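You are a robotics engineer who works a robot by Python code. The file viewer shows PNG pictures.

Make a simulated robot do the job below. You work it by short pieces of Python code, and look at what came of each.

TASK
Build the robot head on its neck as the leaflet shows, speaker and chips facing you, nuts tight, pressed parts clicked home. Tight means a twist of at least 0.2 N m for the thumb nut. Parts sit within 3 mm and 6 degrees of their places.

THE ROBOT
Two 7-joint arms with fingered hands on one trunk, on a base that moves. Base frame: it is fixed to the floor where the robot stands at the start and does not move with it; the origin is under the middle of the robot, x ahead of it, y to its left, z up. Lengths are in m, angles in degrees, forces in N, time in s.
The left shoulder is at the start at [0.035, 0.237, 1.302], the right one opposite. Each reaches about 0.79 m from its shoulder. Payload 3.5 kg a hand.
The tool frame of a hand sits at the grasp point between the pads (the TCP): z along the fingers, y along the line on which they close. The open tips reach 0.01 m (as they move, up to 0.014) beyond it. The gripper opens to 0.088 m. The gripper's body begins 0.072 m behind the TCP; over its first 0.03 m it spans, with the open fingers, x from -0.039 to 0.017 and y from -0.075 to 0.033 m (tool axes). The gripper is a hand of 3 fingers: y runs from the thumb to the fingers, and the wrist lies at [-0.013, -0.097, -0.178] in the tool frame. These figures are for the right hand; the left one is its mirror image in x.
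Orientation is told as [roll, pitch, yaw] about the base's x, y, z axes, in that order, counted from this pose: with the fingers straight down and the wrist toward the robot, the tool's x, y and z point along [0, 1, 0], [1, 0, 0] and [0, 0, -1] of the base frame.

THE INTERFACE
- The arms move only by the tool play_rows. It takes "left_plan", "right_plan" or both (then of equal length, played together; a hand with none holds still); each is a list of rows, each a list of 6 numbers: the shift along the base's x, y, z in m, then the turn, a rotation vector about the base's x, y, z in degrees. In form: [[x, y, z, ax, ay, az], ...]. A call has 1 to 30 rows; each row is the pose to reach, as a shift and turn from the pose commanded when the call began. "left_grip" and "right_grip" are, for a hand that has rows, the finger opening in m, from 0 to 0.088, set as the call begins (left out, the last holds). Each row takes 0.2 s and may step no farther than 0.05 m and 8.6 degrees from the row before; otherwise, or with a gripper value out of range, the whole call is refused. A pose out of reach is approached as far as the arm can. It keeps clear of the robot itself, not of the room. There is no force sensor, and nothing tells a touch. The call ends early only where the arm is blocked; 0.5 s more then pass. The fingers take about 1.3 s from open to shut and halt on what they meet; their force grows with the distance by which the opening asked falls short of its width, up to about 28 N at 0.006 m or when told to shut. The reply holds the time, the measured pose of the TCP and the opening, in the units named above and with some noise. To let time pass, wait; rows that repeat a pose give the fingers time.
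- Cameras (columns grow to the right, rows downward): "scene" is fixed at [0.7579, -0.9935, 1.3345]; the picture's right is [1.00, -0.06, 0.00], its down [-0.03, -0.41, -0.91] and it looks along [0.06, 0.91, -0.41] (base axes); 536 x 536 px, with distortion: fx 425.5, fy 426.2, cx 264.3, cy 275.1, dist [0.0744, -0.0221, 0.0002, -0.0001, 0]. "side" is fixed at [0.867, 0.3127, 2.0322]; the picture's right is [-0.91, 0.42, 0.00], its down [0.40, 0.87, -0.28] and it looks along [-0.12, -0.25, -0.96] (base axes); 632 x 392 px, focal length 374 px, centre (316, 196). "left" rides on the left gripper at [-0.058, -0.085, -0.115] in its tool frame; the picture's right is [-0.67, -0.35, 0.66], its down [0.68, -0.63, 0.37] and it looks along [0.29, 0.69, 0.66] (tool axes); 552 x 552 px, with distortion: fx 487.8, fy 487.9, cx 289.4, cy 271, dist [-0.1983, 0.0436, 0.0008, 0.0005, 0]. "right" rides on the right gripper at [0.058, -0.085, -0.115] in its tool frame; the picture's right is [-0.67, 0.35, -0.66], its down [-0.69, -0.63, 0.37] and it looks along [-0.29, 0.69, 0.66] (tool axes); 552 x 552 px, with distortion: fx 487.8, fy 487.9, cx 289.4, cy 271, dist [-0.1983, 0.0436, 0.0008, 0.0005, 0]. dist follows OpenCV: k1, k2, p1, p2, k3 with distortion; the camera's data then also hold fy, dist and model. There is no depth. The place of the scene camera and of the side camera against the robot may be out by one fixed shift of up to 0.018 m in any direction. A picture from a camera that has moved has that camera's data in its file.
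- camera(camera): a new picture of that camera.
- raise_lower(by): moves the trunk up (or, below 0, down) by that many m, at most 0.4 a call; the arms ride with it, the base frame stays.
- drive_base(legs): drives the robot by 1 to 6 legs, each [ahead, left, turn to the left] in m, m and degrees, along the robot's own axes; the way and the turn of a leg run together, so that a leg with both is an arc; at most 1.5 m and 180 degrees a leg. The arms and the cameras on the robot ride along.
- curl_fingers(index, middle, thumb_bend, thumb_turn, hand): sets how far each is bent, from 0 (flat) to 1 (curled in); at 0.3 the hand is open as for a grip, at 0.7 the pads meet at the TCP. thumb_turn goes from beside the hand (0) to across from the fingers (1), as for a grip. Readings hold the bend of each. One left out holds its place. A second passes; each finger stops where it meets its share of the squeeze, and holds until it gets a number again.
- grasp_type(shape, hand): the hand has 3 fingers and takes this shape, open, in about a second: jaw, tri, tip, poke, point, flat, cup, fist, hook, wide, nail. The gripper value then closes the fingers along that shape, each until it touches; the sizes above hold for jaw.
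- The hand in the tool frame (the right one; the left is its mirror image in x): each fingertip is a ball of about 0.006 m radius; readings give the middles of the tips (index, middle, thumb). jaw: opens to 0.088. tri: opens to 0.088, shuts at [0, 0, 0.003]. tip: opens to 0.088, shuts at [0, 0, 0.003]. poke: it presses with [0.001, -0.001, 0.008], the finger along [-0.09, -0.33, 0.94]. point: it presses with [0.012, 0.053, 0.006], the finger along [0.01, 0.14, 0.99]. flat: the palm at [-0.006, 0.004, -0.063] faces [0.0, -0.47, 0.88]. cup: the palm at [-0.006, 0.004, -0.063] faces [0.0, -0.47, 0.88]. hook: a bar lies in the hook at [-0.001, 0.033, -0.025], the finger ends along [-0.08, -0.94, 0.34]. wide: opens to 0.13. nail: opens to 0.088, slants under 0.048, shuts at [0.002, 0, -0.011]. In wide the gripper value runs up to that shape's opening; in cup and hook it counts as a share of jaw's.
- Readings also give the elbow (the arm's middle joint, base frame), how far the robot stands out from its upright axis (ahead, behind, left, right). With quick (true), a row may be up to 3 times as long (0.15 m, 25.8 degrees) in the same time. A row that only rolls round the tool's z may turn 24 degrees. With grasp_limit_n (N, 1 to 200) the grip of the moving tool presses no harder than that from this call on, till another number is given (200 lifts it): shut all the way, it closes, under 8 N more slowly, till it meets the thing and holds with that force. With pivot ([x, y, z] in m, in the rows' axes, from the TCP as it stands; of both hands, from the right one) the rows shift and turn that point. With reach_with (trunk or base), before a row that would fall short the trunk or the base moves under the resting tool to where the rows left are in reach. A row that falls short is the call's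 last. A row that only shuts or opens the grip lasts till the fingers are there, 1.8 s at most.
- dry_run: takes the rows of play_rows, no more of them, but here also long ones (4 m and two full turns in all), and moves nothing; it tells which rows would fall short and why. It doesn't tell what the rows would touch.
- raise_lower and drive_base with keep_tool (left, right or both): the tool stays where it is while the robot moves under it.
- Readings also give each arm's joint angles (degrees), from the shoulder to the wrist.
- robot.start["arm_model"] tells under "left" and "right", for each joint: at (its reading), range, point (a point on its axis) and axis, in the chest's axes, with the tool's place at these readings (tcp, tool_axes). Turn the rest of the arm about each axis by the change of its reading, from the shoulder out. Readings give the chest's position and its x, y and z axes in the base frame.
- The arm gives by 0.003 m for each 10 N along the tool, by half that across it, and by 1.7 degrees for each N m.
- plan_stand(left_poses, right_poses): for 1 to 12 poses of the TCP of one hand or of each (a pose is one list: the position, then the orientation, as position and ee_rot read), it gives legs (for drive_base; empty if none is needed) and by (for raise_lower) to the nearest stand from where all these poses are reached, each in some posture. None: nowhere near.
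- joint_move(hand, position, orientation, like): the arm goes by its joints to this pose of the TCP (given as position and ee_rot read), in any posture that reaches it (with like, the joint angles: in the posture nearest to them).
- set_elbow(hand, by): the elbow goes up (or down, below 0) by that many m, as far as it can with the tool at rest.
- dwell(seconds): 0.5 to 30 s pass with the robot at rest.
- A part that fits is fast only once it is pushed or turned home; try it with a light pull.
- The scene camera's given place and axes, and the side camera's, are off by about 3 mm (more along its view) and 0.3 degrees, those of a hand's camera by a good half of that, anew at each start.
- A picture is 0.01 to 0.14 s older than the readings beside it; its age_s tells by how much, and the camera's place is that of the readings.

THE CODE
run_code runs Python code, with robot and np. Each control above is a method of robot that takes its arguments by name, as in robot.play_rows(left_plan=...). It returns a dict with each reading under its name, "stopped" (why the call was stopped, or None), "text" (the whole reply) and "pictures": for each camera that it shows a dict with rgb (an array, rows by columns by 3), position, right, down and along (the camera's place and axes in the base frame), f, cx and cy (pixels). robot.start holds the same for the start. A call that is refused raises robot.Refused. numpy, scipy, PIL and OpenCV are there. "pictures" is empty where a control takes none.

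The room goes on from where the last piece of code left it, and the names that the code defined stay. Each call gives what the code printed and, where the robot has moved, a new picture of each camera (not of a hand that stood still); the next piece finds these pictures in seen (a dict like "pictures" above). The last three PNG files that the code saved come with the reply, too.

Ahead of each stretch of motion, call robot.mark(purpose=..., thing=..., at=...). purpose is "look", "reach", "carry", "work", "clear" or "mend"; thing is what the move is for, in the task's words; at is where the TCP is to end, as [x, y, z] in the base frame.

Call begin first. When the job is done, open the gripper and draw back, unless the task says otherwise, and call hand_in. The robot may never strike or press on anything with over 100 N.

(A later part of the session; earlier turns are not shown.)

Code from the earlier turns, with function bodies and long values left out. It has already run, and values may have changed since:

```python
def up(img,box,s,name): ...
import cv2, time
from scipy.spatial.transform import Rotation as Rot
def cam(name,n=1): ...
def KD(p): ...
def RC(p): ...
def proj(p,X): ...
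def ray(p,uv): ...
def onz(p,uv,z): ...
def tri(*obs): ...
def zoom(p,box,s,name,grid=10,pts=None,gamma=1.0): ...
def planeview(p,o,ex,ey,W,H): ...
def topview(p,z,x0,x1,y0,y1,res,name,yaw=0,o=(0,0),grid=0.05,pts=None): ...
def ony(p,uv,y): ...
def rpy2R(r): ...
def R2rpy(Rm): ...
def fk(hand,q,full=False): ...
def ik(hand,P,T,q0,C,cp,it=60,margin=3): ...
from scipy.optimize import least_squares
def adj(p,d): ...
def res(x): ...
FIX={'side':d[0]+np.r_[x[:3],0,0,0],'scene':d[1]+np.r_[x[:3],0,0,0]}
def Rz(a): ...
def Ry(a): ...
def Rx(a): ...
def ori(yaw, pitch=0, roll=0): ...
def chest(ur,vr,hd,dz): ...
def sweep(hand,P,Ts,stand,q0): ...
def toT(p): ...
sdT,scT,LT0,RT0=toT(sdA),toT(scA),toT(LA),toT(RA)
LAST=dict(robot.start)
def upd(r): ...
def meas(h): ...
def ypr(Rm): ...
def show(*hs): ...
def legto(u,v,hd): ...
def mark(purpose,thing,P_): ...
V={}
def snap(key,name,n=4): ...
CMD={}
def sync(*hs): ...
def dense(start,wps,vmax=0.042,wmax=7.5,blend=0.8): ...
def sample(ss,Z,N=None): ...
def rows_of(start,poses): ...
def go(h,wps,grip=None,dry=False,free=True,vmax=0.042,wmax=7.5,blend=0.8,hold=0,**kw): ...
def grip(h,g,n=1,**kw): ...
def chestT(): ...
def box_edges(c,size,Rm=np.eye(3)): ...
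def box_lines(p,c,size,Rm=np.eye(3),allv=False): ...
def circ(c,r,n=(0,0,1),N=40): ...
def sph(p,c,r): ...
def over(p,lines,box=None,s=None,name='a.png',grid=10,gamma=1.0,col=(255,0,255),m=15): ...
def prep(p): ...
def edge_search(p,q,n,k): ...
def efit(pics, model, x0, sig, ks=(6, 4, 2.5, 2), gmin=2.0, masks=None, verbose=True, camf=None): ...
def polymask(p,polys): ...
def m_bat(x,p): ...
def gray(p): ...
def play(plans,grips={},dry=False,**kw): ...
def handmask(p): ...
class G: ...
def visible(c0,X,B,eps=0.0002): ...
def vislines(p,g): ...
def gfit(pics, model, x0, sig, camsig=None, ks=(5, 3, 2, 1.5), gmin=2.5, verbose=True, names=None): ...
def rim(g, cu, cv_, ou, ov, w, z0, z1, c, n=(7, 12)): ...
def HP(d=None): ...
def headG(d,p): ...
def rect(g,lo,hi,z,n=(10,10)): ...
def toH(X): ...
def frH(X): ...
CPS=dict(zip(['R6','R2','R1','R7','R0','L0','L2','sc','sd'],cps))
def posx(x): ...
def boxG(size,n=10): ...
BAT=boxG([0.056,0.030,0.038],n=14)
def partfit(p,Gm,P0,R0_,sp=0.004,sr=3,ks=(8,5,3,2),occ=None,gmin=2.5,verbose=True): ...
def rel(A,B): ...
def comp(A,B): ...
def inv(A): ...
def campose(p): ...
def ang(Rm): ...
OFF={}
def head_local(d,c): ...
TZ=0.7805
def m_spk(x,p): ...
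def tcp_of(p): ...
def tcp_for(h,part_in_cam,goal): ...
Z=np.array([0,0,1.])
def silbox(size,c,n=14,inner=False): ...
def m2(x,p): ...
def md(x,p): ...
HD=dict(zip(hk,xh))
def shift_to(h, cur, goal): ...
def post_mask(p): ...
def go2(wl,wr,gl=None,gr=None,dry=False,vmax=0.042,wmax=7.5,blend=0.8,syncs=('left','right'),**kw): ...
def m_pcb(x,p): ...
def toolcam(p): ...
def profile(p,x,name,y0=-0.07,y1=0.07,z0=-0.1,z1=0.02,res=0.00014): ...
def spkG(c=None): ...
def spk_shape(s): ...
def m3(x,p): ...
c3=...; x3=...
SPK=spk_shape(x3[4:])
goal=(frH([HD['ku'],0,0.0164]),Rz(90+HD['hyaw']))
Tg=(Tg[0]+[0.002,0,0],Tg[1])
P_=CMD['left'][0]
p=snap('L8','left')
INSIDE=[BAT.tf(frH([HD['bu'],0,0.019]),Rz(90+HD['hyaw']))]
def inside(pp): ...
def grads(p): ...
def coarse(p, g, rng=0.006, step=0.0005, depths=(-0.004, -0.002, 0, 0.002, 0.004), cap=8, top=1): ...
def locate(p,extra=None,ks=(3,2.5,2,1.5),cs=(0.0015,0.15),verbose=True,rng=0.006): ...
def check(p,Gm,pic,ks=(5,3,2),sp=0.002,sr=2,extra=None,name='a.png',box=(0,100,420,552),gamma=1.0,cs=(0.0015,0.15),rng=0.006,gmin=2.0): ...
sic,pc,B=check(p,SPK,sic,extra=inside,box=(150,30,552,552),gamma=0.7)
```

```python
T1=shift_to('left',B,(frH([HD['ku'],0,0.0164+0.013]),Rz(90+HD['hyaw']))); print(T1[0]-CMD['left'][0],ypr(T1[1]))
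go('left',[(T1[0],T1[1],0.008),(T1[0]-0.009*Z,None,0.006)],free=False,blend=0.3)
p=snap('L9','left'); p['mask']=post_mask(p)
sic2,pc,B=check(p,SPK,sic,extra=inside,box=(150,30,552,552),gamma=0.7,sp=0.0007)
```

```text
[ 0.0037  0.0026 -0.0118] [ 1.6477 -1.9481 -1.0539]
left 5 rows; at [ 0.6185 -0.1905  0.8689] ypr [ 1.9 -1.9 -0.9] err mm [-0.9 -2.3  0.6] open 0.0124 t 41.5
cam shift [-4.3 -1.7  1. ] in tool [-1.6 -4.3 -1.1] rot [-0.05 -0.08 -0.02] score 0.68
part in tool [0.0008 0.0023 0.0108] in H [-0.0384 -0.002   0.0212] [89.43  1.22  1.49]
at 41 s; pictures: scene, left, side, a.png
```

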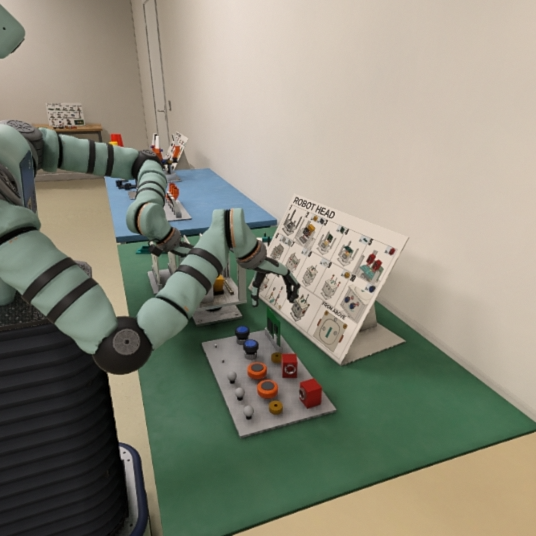

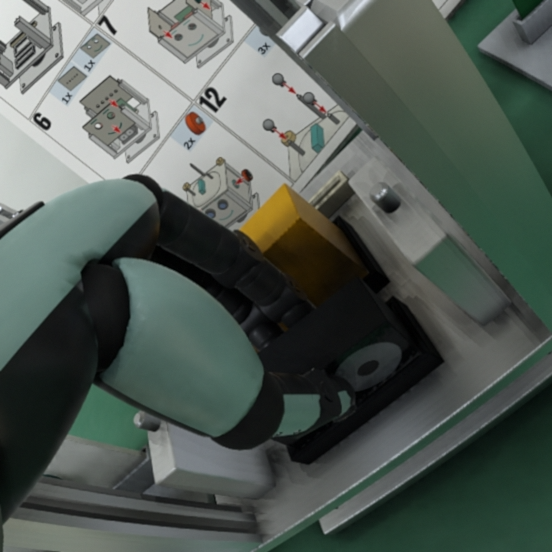

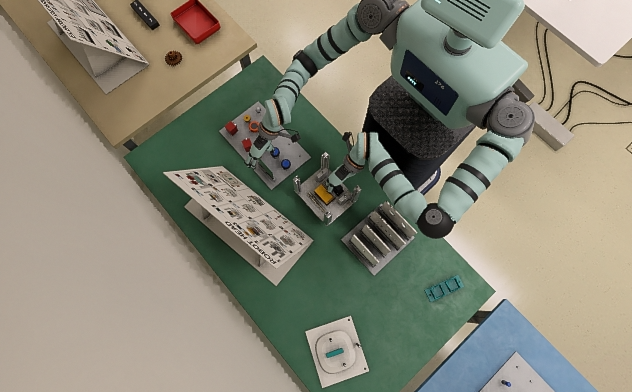

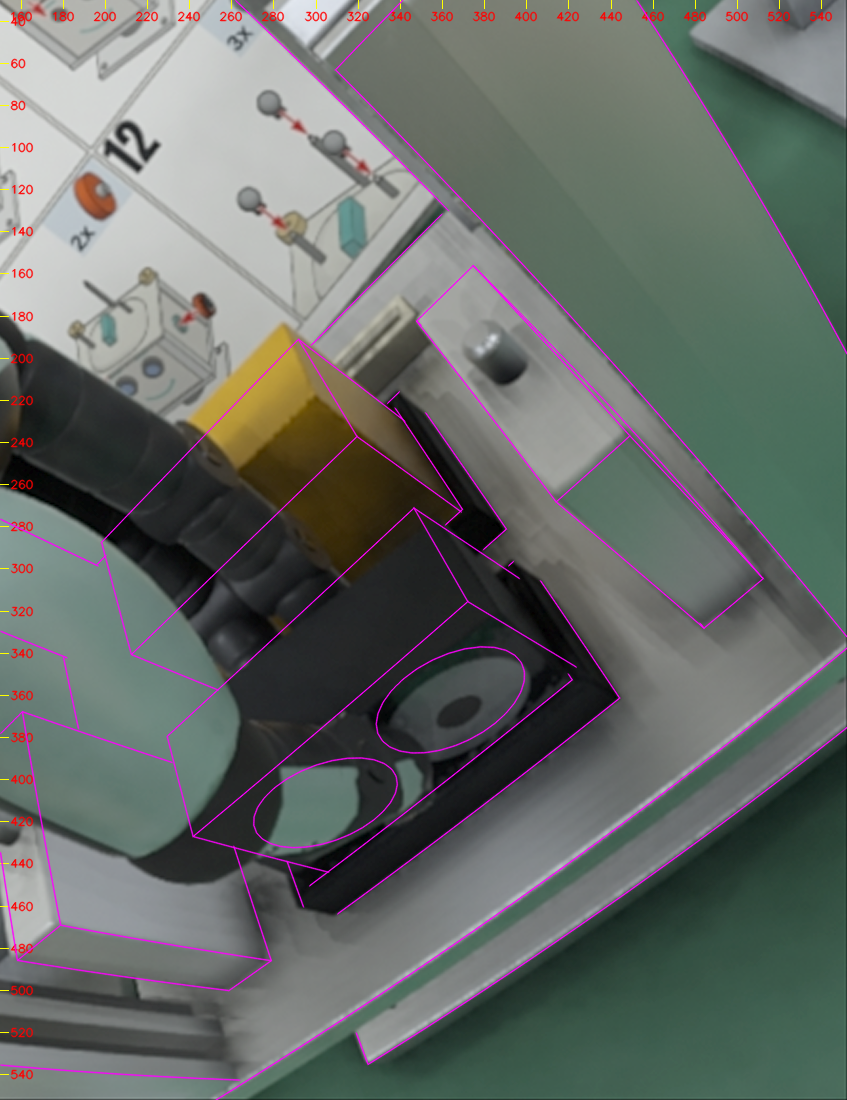

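```python
print(LAST['left_fingertips'],V['L8']['tips'].tolist())
zoom(p,(220,170,460,480),3.8,'a.png',gamma=0.5)
q=snap('sd2','side'); zoom(q,(295,160,365,225),14,'b.png',gamma=0.8)
Bb=partfit(pc,BAT,frH([HD['bu']+0.002,0,0.021]),Ry(9)@Rz(90),sp=0.002,sr=4,ks=(10,8,5,3,2),occ=SPK.tf(*B)); print(toH(Bb[0]),Rot.from_matrix(Bb[1]@Rz(-90)).as_rotvec(degrees=True))
B2=partfit(pc,SPK,B[0]+[0,0,0.002],Rx(-7)@B[1],sp=0.002,sr=6,ks=(10,8,5,3,2),gmin=1.2); print(toH(B2[0]),Rot.from_matrix(B2[1]@Rz(-90)).as_rotvec(degrees=True))
over(pc,vislines(pc,BAT.tf(*Bb)+SPK.tf(*B2)),box=(220,170,460,480),name='c.png',gamma=0.5)
```

```text
[[-0.0041, 0.0114, 0.0032], [0.0101, 0.0123, 0.0032], [0.0004, -0.0147, 0.0032]] [[-0.0043, 0.0122, 0.004], [0.0102, 0.0128, 0.0027], [0.0011, -0.0137, 0.0019]]
fit [ 0.003   0.001   0.0005 -0.0186  1.7363  0.4156] sd [0.0008 0.0002 0.0006 0.14   0.2459 0.1596]
[(68, 0.22)]
[0.0112 0.0009 0.0215] [-0.0513 10.7362  0.4135]
fit [ -0.0005  -0.0008  -0.0014  -4.7437 -10.2971  -1.2032] sd [0.0006 0.0002 0.0009 0.4637 0.2735 0.3061]
[(58, 0.65)]
[-0.0389 -0.0027  0.0217] [-12.8806  -8.7472  -2.3882]
at 41 s; pictures: a.png, b.png, c.png
```

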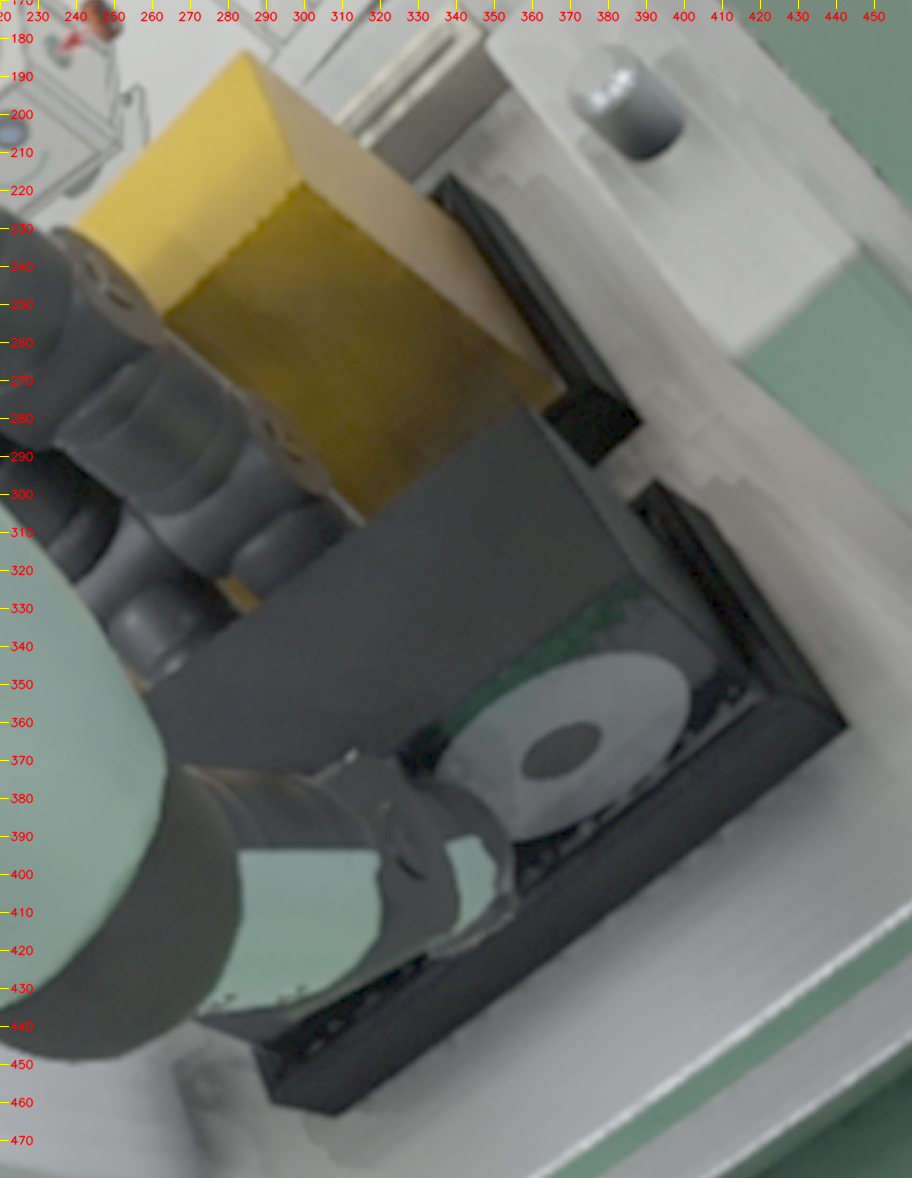

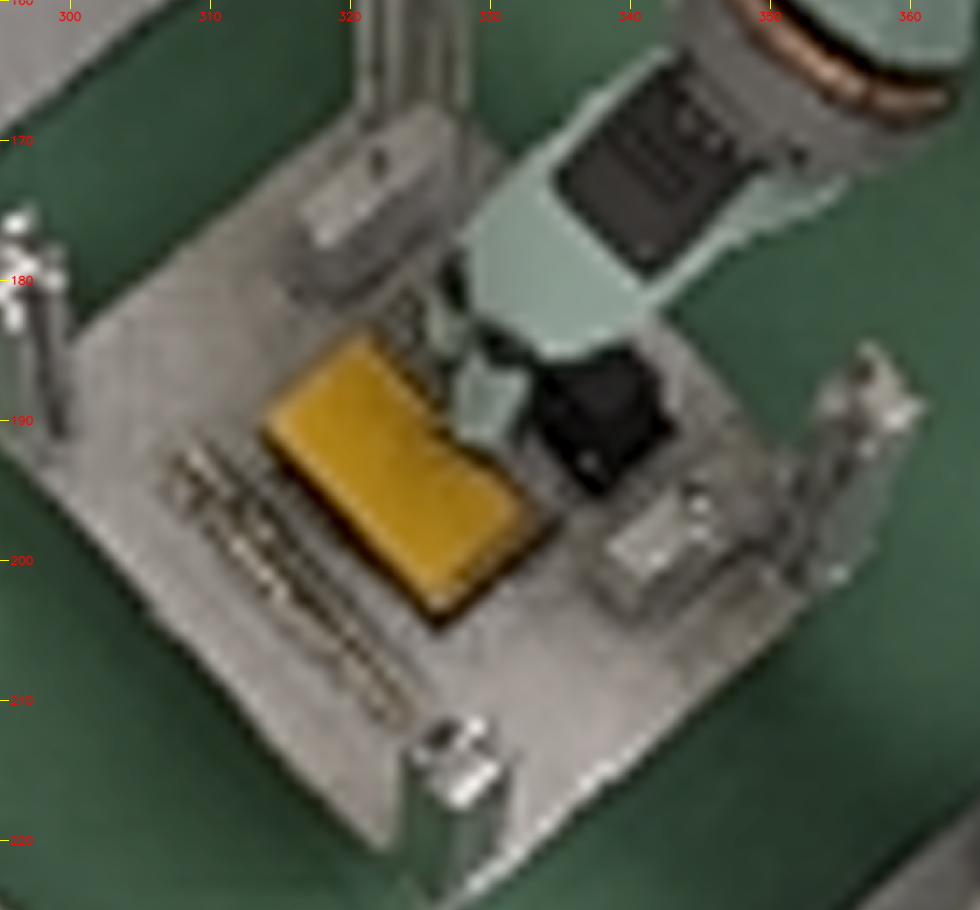

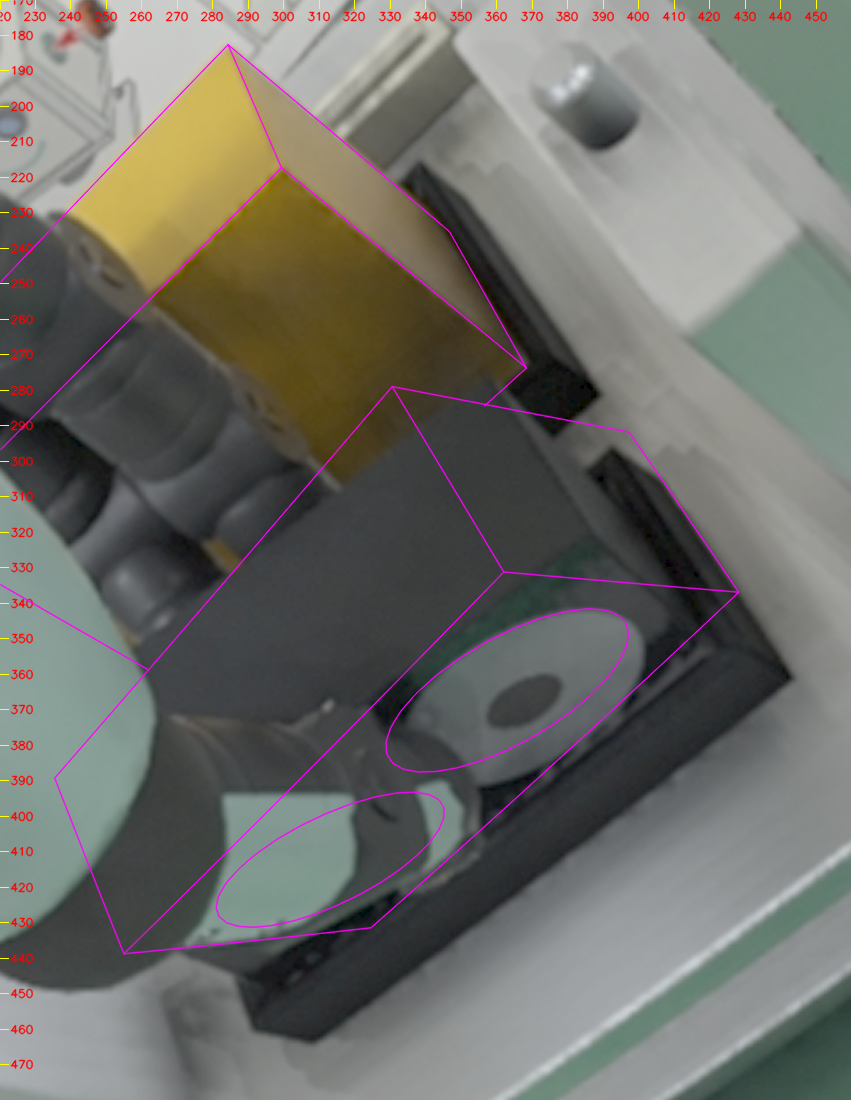

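```python
def pnp(p,X,uv,P0,R0_,sp=0.002,sr=10):
    def f(y):
        Rm=Rot.from_rotvec(y[3:]*sr,degrees=True).as_matrix()@R0_
        return np.r_[((proj(p,np.array(X)@Rm.T+P0+y[:3]*sp)-np.array(uv))/0.7).ravel(),y]
    s=least_squares(f,np.zeros(6)); y=s.x; print('pnp res',(s.fun[:-6]*0.7).round(1))
    return P0+y[:3]*sp,Rot.from_rotvec(y[3:]*sr,degrees=True).as_matrix()@R0_
a,b,c=x3[4:7]/2
B2=pnp(pc,[[-a,-b,c],[-a,b,c],[-x3[7],b,x3[9]]],[(358,276.5),(387,322),(368,367.5)],B[0],Rx(8)@Rz(90))
B2=partfit(pc,SPK,*B2,sp=0.001,sr=2,ks=(3,2),gmin=1.0,occ=headG(HD,pc)); print(toH(B2[0]),Rot.from_matrix(B2[1]@Rz(-90)).as_rotvec(degrees=True))
for s1 in(-1,1):
    for s2 in(-1,1): print(toH(B2[0]+B2[1]@[s1*a,s2*b,-c]))
over(pc,vislines(pc,BAT.tf(*Bb)+SPK.tf(*B2)),box=(220,170,460,480),name='c.png',gamma=0.5)
print('tcp in H',toH(tcp_of(pc)[0]),ypr(tcp_of(pc)[1]))
```

```text
pnp res [-0.  -0.2  0.   0.  -0.   0.1]
fit [-0.0005 -0.0001  0.0011  1.5268  1.7491  0.8846] sd [0.0003 0.0001 0.0005 0.1245 0.2753 0.1846]
[(82, 0.24)]
[-0.0392 -0.0011  0.0215] [ 8.4588 -0.7532  0.8323]
[-0.029  -0.0263  0.0013]
[-0.0484 -0.0265  0.001 ]
[-0.0295  0.0292  0.0095]
[-0.049   0.029   0.0093]
tcp in H [-0.0411 -0.0027  0.0319] [ 1.9652 -2.0178 -0.9564]
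at 41 s; pictures: c.png
```

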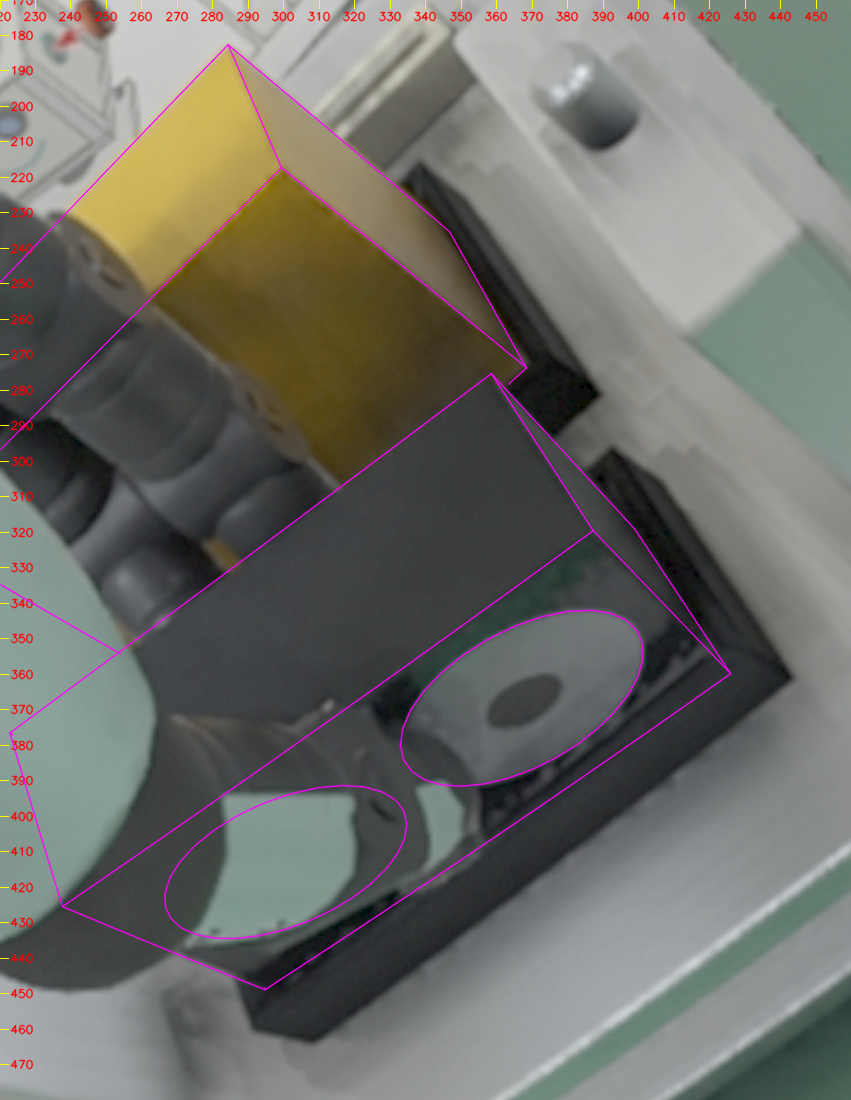

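```python
sic=rel(campose(pc),B2)
def spk_pose(tilt,corner_v,corner_z):
    Rm=HP()[1]@Rx(tilt)@Rz(90); return frH([HD['ku'],corner_v,corner_z])-Rm@np.array([a,0,-c]),Rm
mark('mend','speaker',CMD['left'][0]+0.003*Z)
TA=shift_to('left',B2,spk_pose(4,0.0283,0.0108)); TB=shift_to('left',B2,spk_pose(4,0.0268,0.0108))
print(TA[0]-CMD['left'][0],TB[0]-CMD['left'][0],ypr(TB[1]))
go('left',[(TA[0],TA[1],0.004),(TB[0],TB[1],0.002)],free=False,blend=0.2,wmax=3)
p=snap('L10','left'); p['mask']=post_mask(p)
def corners(B):
    for s1 in(-1,1):
        for s2 in(-1,1): print('  ',toH(B[0]+B[1]@[s1*a,s2*b,-c]))
sic,pc,B=check(p,SPK,sic,box=(200,150,480,500),gamma=0.55,sp=0.0007,gmin=1.0,extra=lambda pp:BAT.tf(*Bb).only_occ()); corners(B)
```

```text
[0.0003 0.0009 0.0034] [ 0.0003 -0.0006  0.0034] [ 1.2462 -1.0652 -5.4953]
left 4 rows; at [ 0.6185 -0.1896  0.8704] ypr [ 1.3 -0.9 -5.1] err mm [-1.1 -0.8 -1.3] open 0.012 t 42.3
cam shift [-3.1  0.4 -0.2] in tool [ 0.4 -3.1  0.1] rot [-0.04 -0.16 -0.01] score 0.77
part in tool [0.0014 0.0013 0.0105] in H [-0.0396  0.0001  0.0234] [90.44  0.71 -0.61]
   [-0.0295 -0.0281  0.0074]
   [-0.049  -0.0282  0.0072]
   [-0.0299  0.0281  0.0067]
   [-0.0494  0.0279  0.0065]
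at 42 s; pictures: scene, left, side, a.png
```

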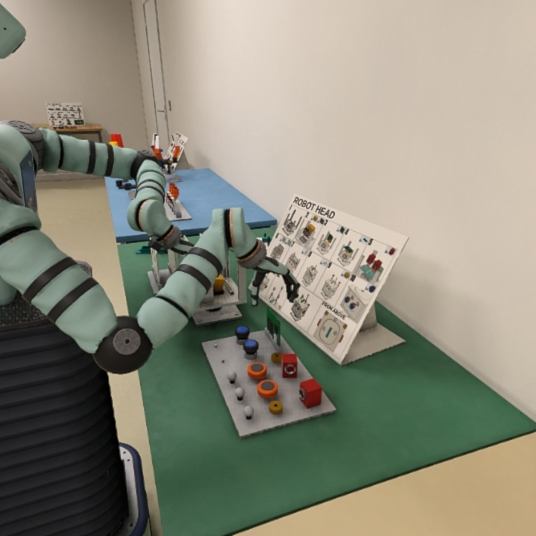

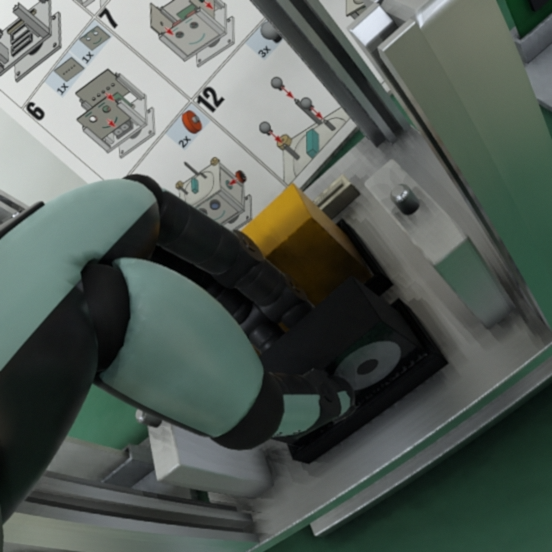

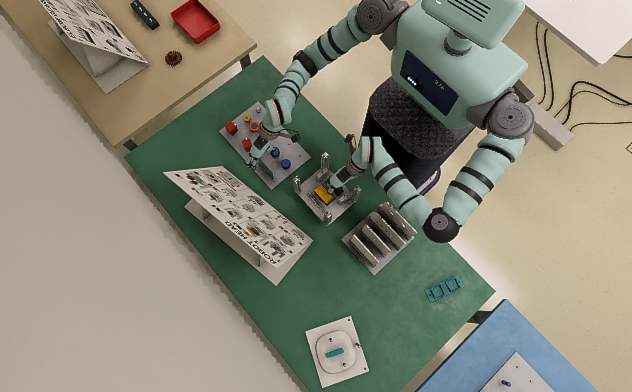

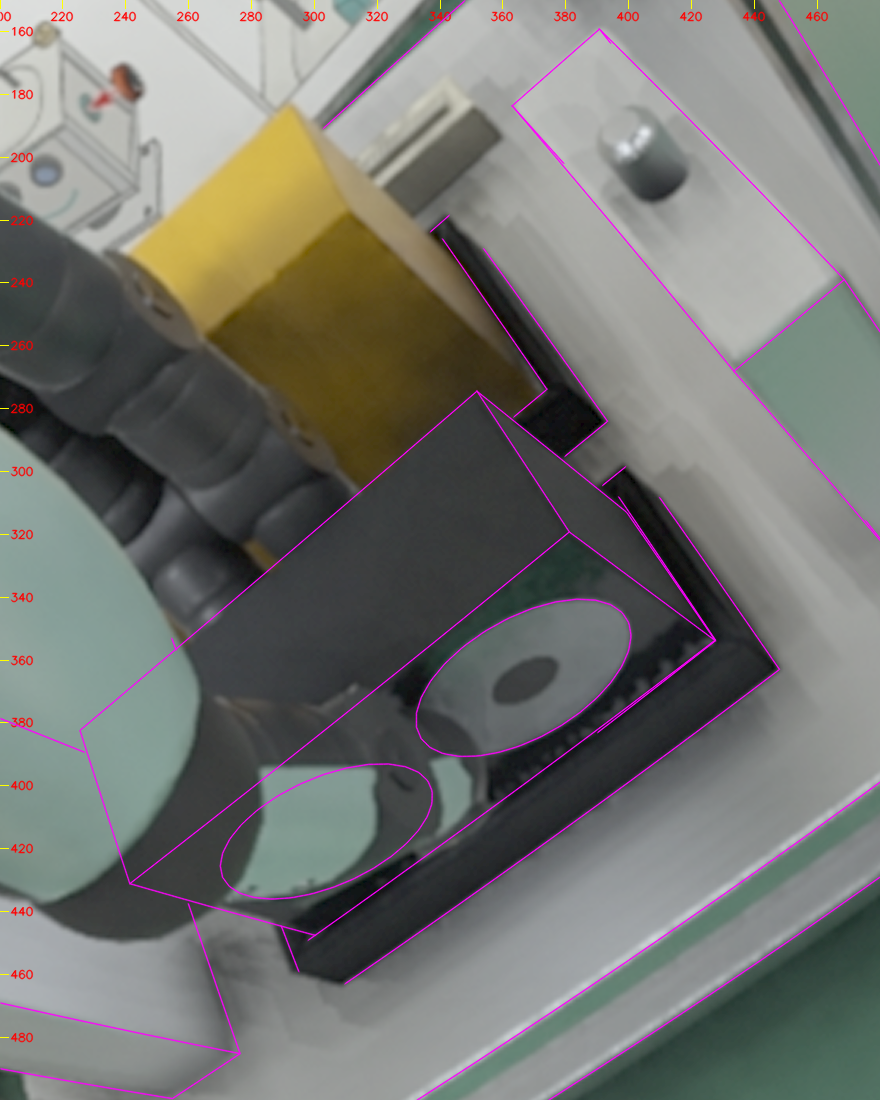

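```python
mark('carry','speaker',CMD['left'][0]-0.003*Z)
go('left',[(CMD['left'][0]-0.0035*Z,None,0.003)],free=False)
bd=LAST['left_bend']; print(bd,LAST['left_fingertips'])
mark('clear','speaker',CMD['left'][0]+0.05*Z)
r=upd(robot.curl_fingers(hand='left',index=bd[0]-0.03,middle=bd[1]-0.03,thumb_bend=bd[2]-0.08)); print(LAST['left_bend'],LAST['left_fingertips'])
p=snap('L11','left'); p['mask']=post_mask(p); pc=locate(p,lambda pp:(BAT.tf(*Bb)+SPK.tf(*goal)).only_occ())
over(pc,vislines(pc,SPK.tf(*goal)+INSIDE[0]),box=(200,150,480,500),gamma=0.55)
```

```text
left 3 rows; at [ 0.6181 -0.1914  0.8691] ypr [ 1.4 -1.2 -5.1] err mm [-1.6 -2.7  0.9] open 0.012 t 43.2
[0.65, 0.65, 0.63, 1.0] [[-0.0038, 0.0109, 0.005], [0.0101, 0.0123, 0.0032], [0.0003, -0.0152, 0.0038]]
[0.62, 0.61, 0.56, 1.0] [[-0.0044, 0.0129, 0.0041], [0.01, 0.0148, 0.0037], [0.0028, -0.024, 0.0022]]
cam shift [-4.3 -1.3 -0.1] in tool [-1.2 -4.3  0.1] rot [ 0.21 -0.24 -0.09] score 0.75
at 44 s; pictures: scene, left, side, a.png
```

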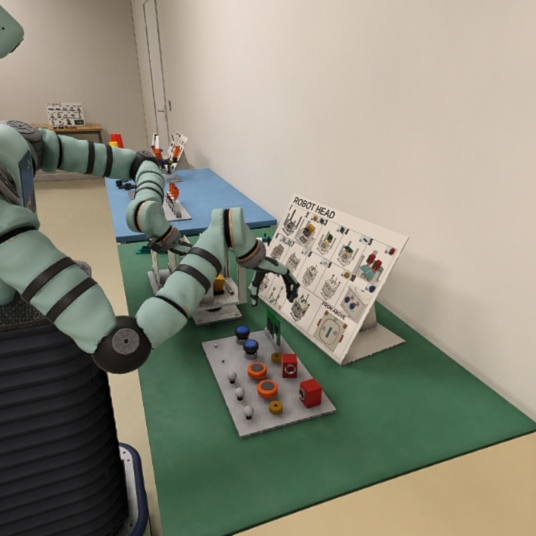

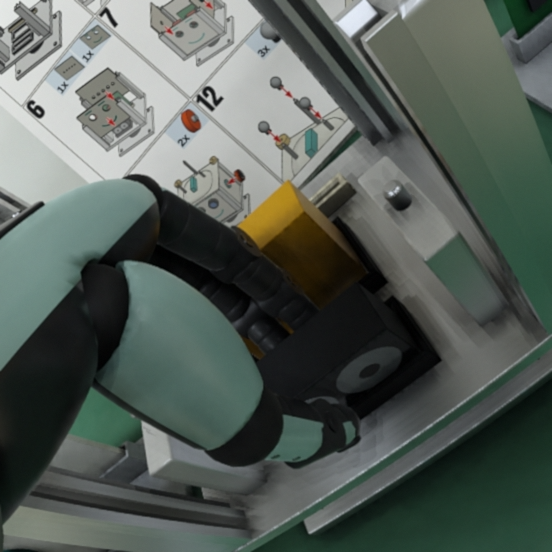

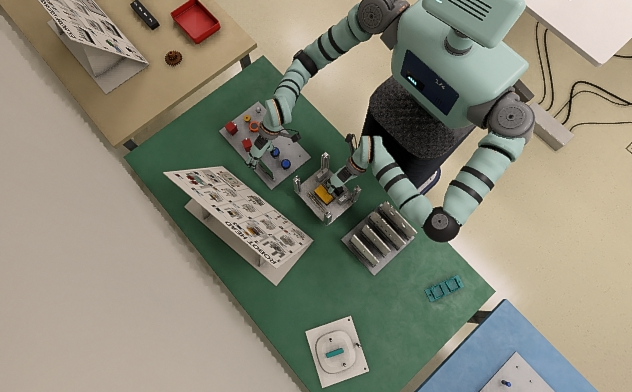

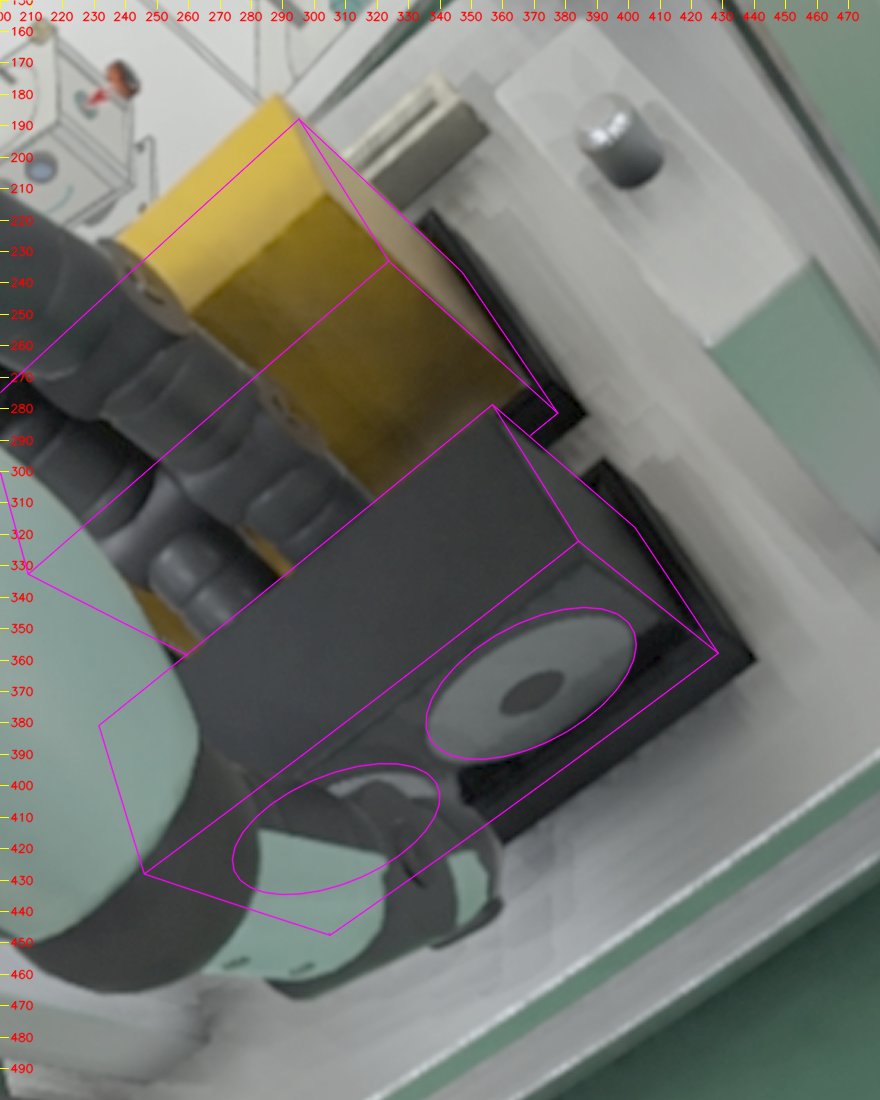

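```python
go('left',[(CMD['left'][0]+0.012*Z,None,0.012),(CMD['left'][0]+[-0.004,0,0.06],ori(0),0.03)],free=False,blend=0.4)
p=snap('L12','left'); p['mask']=post_mask(p); pc=locate(p,lambda pp:(INSIDE[0]+SPK.tf(*goal)).only_occ())
Bb=partfit(pc,BAT,frH([HD['bu'],0,0.019]),Rz(90),sp=0.001,sr=3,ks=(6,4,3,2),occ=SPK.tf(*goal)); print('bat',toH(Bb[0]),Rot.from_matrix(Bb[1]@Rz(-90)).as_rotvec(degrees=True))
Bs=partfit(pc,SPK,*goal,sp=0.001,sr=3,ks=(6,4,3,2),gmin=1.0,occ=headG(HD,pc)); print('spk',toH(Bs[0]),Rot.from_matrix(Bs[1]@Rz(-90)).as_rotvec(degrees=True))
over(pc,vislines(pc,SPK.tf(*goal)+INSIDE[0]+headG(HD,pc)),box=(250,170,552,552),gamma=0.6)
```

```text
left 5 rows; at [ 0.6165 -0.1882  0.9266] ypr [-0.1  0.  -0.1] err mm [ 0.9  0.6 -1.6] open 0.023 t 45.8
cam shift [-4.  -1.6 -0.6] in tool [-1.6 -4.   0.6] rot [ 0.11 -0.2  -0.11] score 0.82
fit [-0.0005 -0.0001 -0.0003  2.5406 -1.7639  0.5442] sd [0.0003 0.0001 0.0004 0.1967 0.4084 0.1683]
[(71, 0.35)]
bat [ 0.0057 -0.0001  0.0187] [ 2.5406 -1.7639  0.5442]
fit [ 0.0005  0.0002  0.0003 -1.4197  0.5718 -0.4853] sd [0.0001 0.0001 0.0003 0.2292 0.2982 0.1409]
[(121, 0.28)]
spk [-0.0386  0.0002  0.0167] [-1.4182  0.5754 -0.1982]
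at 46 s; pictures: scene, left, side, a.png
```

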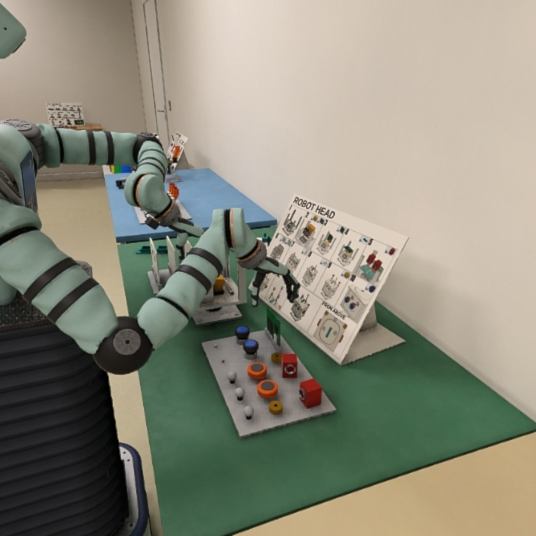

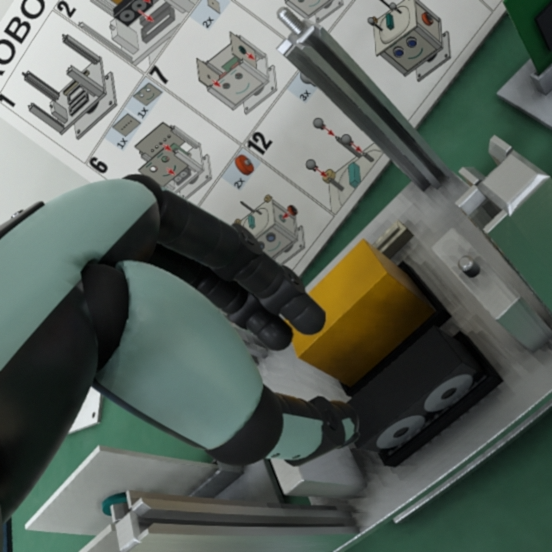

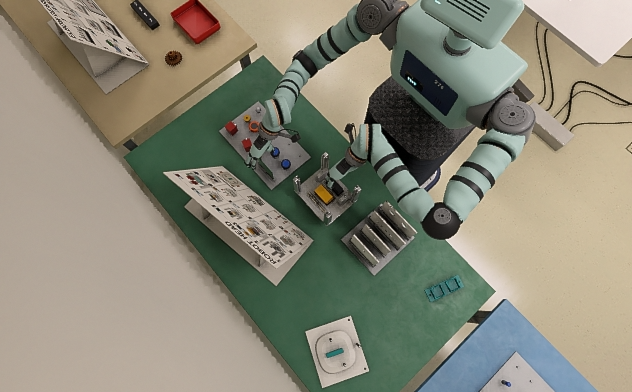

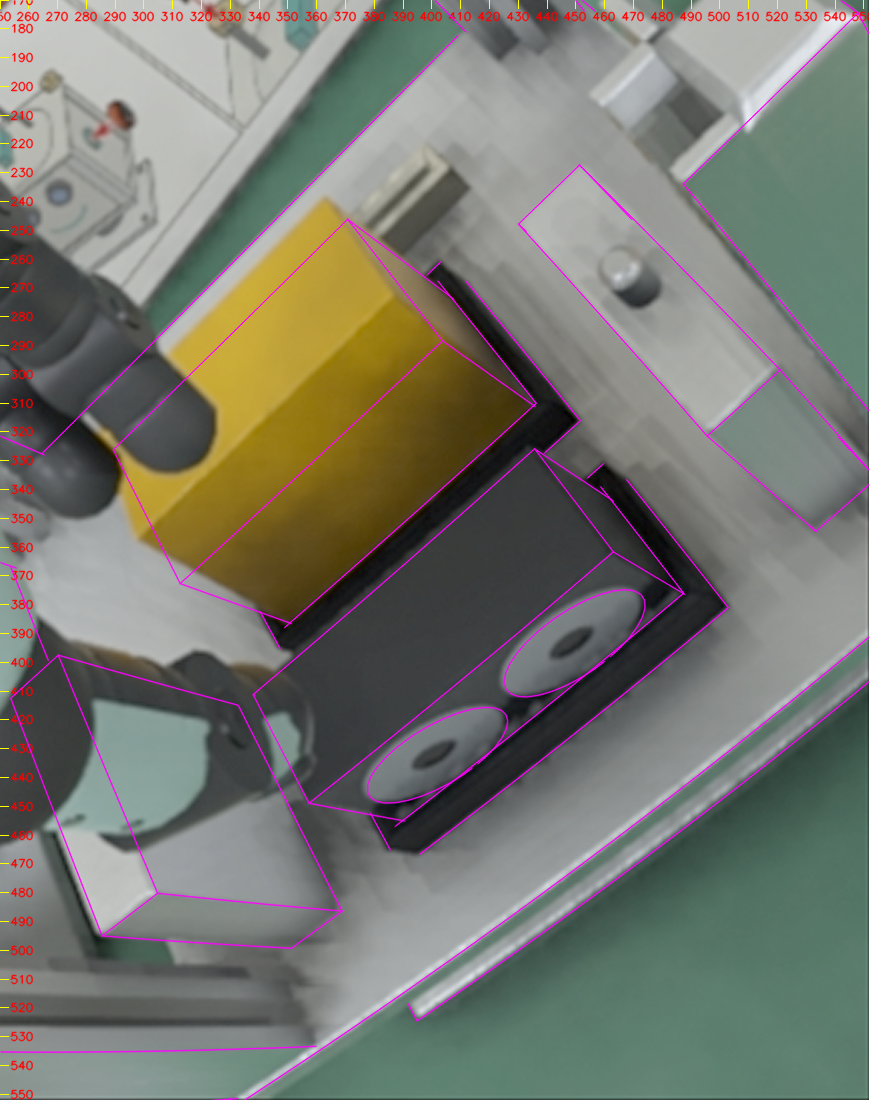

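```python
Bb=pnp(pc,[[-0.028,-0.015,0.019],[-0.028,0.015,0.019],[0.028,0.015,0.019]],[(364,238),(387,272),(298,357)],frH([0.011,0,0.021]),Ry(11)@Rz(90),sp=0.001,sr=3)
print('bat',toH(Bb[0]),Rot.from_matrix(Bb[1]@Rz(-90)).as_rotvec(degrees=True),'front top edge',toH(Bb[0]+Bb[1]@[0,0.015,0.019]))
CAL={'left':(np.array([-0.0013,-0.0036,0.0001]),np.array([0.06,-0.16,-0.05])),'right':(np.zeros(3),np.zeros(3))}
OFF0=dict(OFF)
def setcal():
    for h in CAL: OFF[h]=(OFF0[h][0]+CAL[h][0],OFF0[h][1]@Rot.from_rotvec(CAL[h][1],degrees=True).as_matrix())
setcal()
def calib(p):
    h=p['name']; q=dict(p); q.setdefault('raw',campose(p)); P_,Rc=q['raw']; Rt=Rc@OFF0[h][1].T
    q['position']=P_+Rt@CAL[h][0]; q['right'],q['down'],q['along']=(Rc@Rot.from_rotvec(CAL[h][1],degrees=True).as_matrix()).T; return q
for k in V:
    if V[k]['name']=='left': V[k]=calib(V[k])
def snap(key,name,n=4):
    p=cam(name,n); p.pop('f32',None)
    if name in FIX: p=adj(p,FIX[name])
    p=toT(p); p['name']=name
    if name in('left','right'):
        p['tcp']=meas(name); p['tips']=np.array(LAST[name+'_fingertips']); p['open']=LAST[name+'_opening']; p=calib(p); p['cmd']=CMD.get(name)
    V[key]=p; return p
cur=tcp_of(pc); print('tcp in H',toH(cur[0]),'cmd',toH(CMD['left'][0]),'meas',toH(meas('left')[0]))
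d0=CMD['left'][0]-cur[0]
fy=0.014
mark('mend','battery',frH([-0.003-fy,-0.003,0.044]))
go('left',[(frH([0.005-fy,-0.003,0.060])+d0,ori(0)),(frH([0.005-fy,-0.003,0.050])+d0,None,0.008),(frH([-0.002-fy,-0.003,0.0435])+d0,None,0.004)],free=False,blend=0.3)
p=snap('L13','left'); p['mask']=post_mask(p); pc=locate(p,lambda pp:(INSIDE[0]+SPK.tf(*goal)).only_occ())
over(pc,vislines(pc,SPK.tf(*goal)+INSIDE[0]+headG(HD,pc)),box=(220,170,552,552),gamma=0.6); print(toH(tcp_of(pc)[0]),LAST['left_fingertips'])
```

```text
pnp res [-0.2  0.   0.   0.2  0.2 -0.3]
bat [0.0104 0.0004 0.0211] [-0.2645 11.8381  0.1466] front top edge [-0.0004  0.0005  0.0428]
tcp in H [-0.04    0.001   0.0909] cmd [-0.04    0.001   0.0907] meas [-0.0392  0.0016  0.0891]
left 7 rows; at [ 0.6432 -0.1935  0.8875] ypr [-0.1 -1.   0.2] err mm [ 3.6 -0.8  6.7] open 0.0234 t 47.7
cam shift [-0.5  0.5 -0. ] in tool [ 0.5 -0.5  0. ] rot [ 0.17 -0.03 -0.1 ] score 0.87
[-0.0136 -0.0044  0.0509] [[-0.0049, 0.0151, 0.0036], [0.0101, 0.0228, 0.0037], [0.0037, -0.023, 0.0035]]
at 48 s; pictures: scene, left, side, a.png
```

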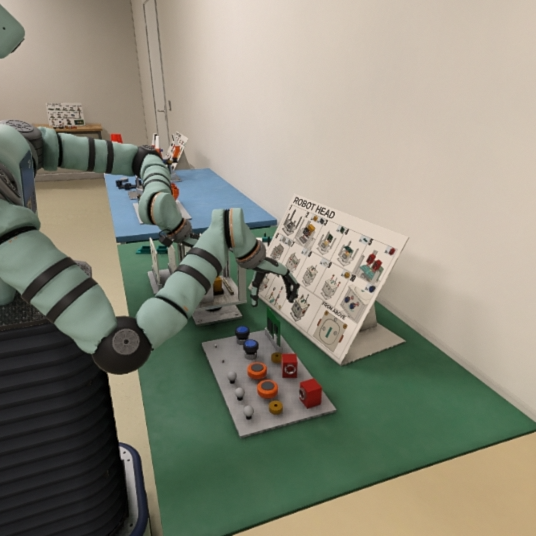

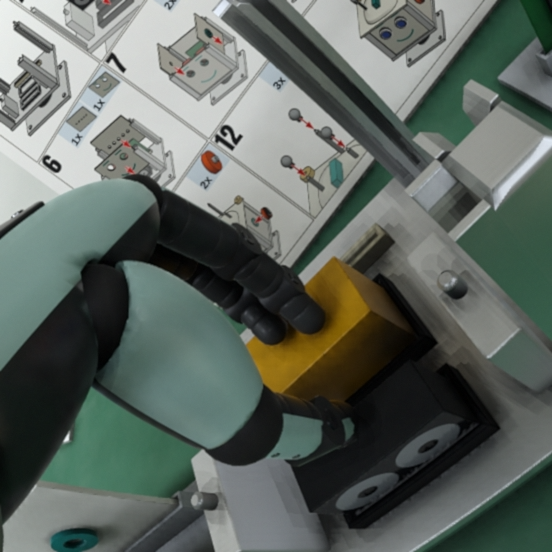

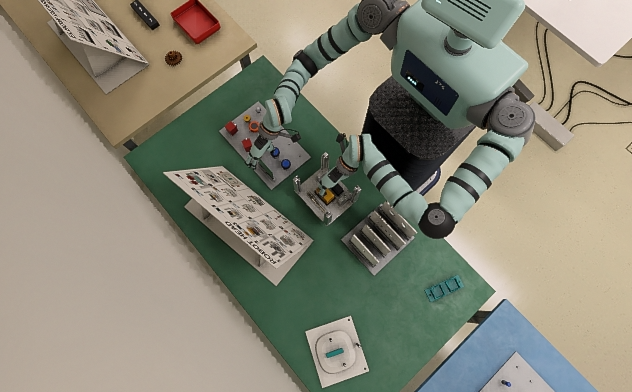

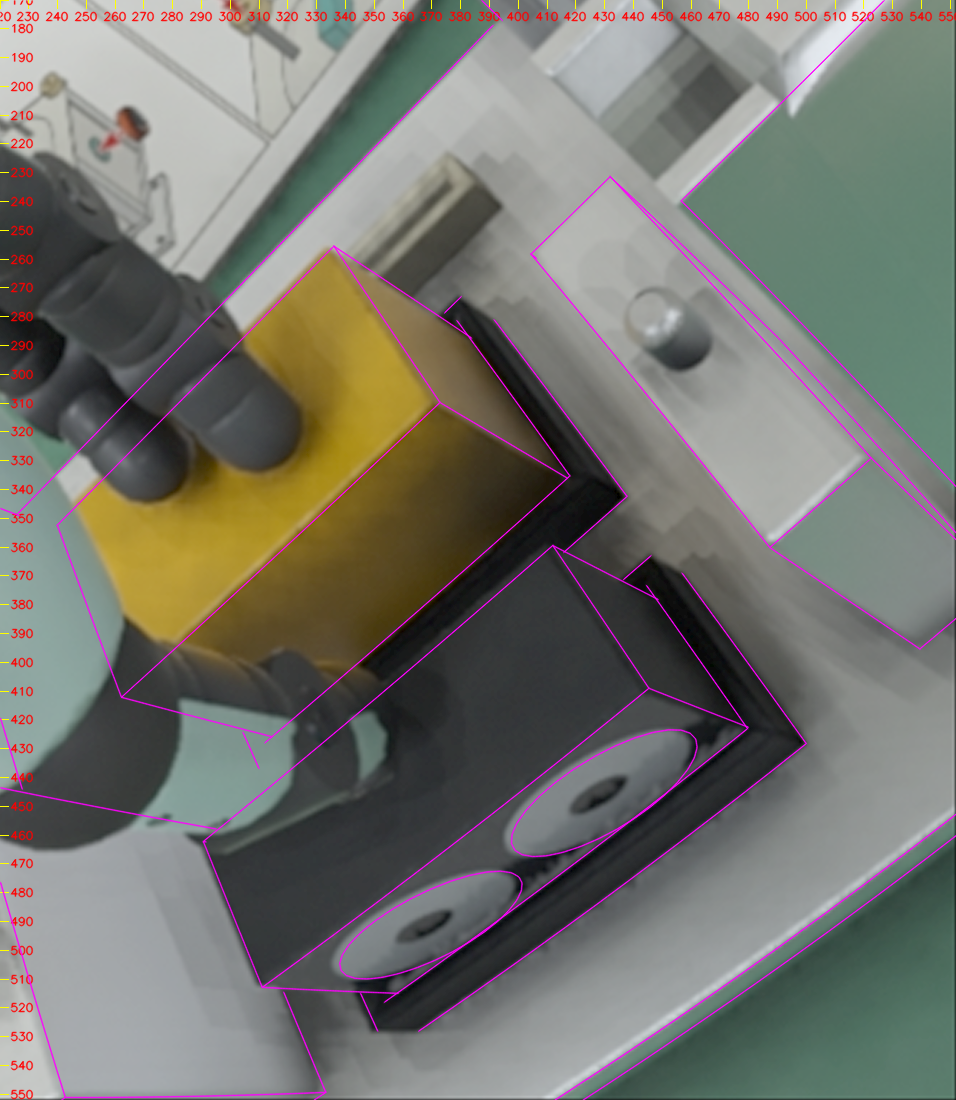

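```python
for k in('L1',): V[k].pop('mask',None)
print(onz(sdT,[(424,290),(457,274.5),(463.7,285.7),(430.5,302),(429.7,294.3),(459,281.3)],TZ+0.004))
def brk_shape(s,c=None):
    Lh,W,t,pv_,pa,pb,ph_,w,off=s; g=G()
    g.box([-W/2,-Lh/2,0],[W/2,Lh/2,t],n=(8,20,1),skip=())
    for a in(-1,1):
        rect(g,(off-pa/2,a*pv_-pb/2),(off+pa/2,a*pv_+pb/2),t+ph_,(7,7))
        rect(g,(off-pa/2+w,a*pv_-pb/2+w),(off+pa/2-w,a*pv_+pb/2-w),t+ph_,(6,6))
        for i in(-1,1):
            for j in(-1,1): g.line([off+i*pa/2,a*pv_+j*pb/2,t],[off+i*pa/2,a*pv_+j*pb/2,t+ph_],n=2)
            g.occ([off+i*pa/2,a*pv_-pb/2,t],[off+i*(pa/2-w),a*pv_+pb/2,t+ph_]); g.occ([off-pa/2,a*pv_+i*pb/2,t],[off+pa/2,a*pv_+i*(pb/2-w),t+ph_])
        g.poly(circ([0,a*0.054,t],0.003,N=14))
    return g
cB=onz(sdT,[(429.7,294.3),(459,281.3)],TZ+0.004); cm=cB.mean(0); yB=np.degrees(np.arctan2(*(cB[0]-cB[1])[[1,0]])); print(cm,yB,np.linalg.norm(cB[0]-cB[1]))
sB=[0.124,0.042,0.004,0.027,0.038,0.035,0.010,0.0025,0]
gB=brk_shape(sB).tf(np.array([cm[0],cm[1],TZ]),Rz(yB-90))
over(V['L1'],vislines(V['L1'],gB),name='a.png'); over(V['L7'],vislines(V['L7'],gB),box=(450,0,552,350),name='b.png')
# board
for nm,o in(('TL',[(V['R11'],(113,308)),(CPS['R0'],(228.3,102.7)),(V['R2'],(215.5,285)),(V['R1'],(133,339.5))]),):
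    print(nm,tri(*o))
zoom(V['R2'],(140,270,280,450),6,'c.png')
```

```text
[[0.6208 0.253  0.7845]
 [0.504  0.2896 0.7845]
 [0.5139 0.3284 0.7845]
 [0.6319 0.2929 0.7845]
 [0.6166 0.2745 0.7845]
 [0.5151 0.3088 0.7845]]
[0.5658 0.2917 0.7845] -18.667428615905184 0.10713900682433732
TL (array([ 0.7416, -0.3599,  0.865 ]), [[1.4, 3.0], [-0.2, 1.5], [0.3, -1.9], [1.5, -1.6]])
at 48 s; pictures: a.png, b.png, c.png
```

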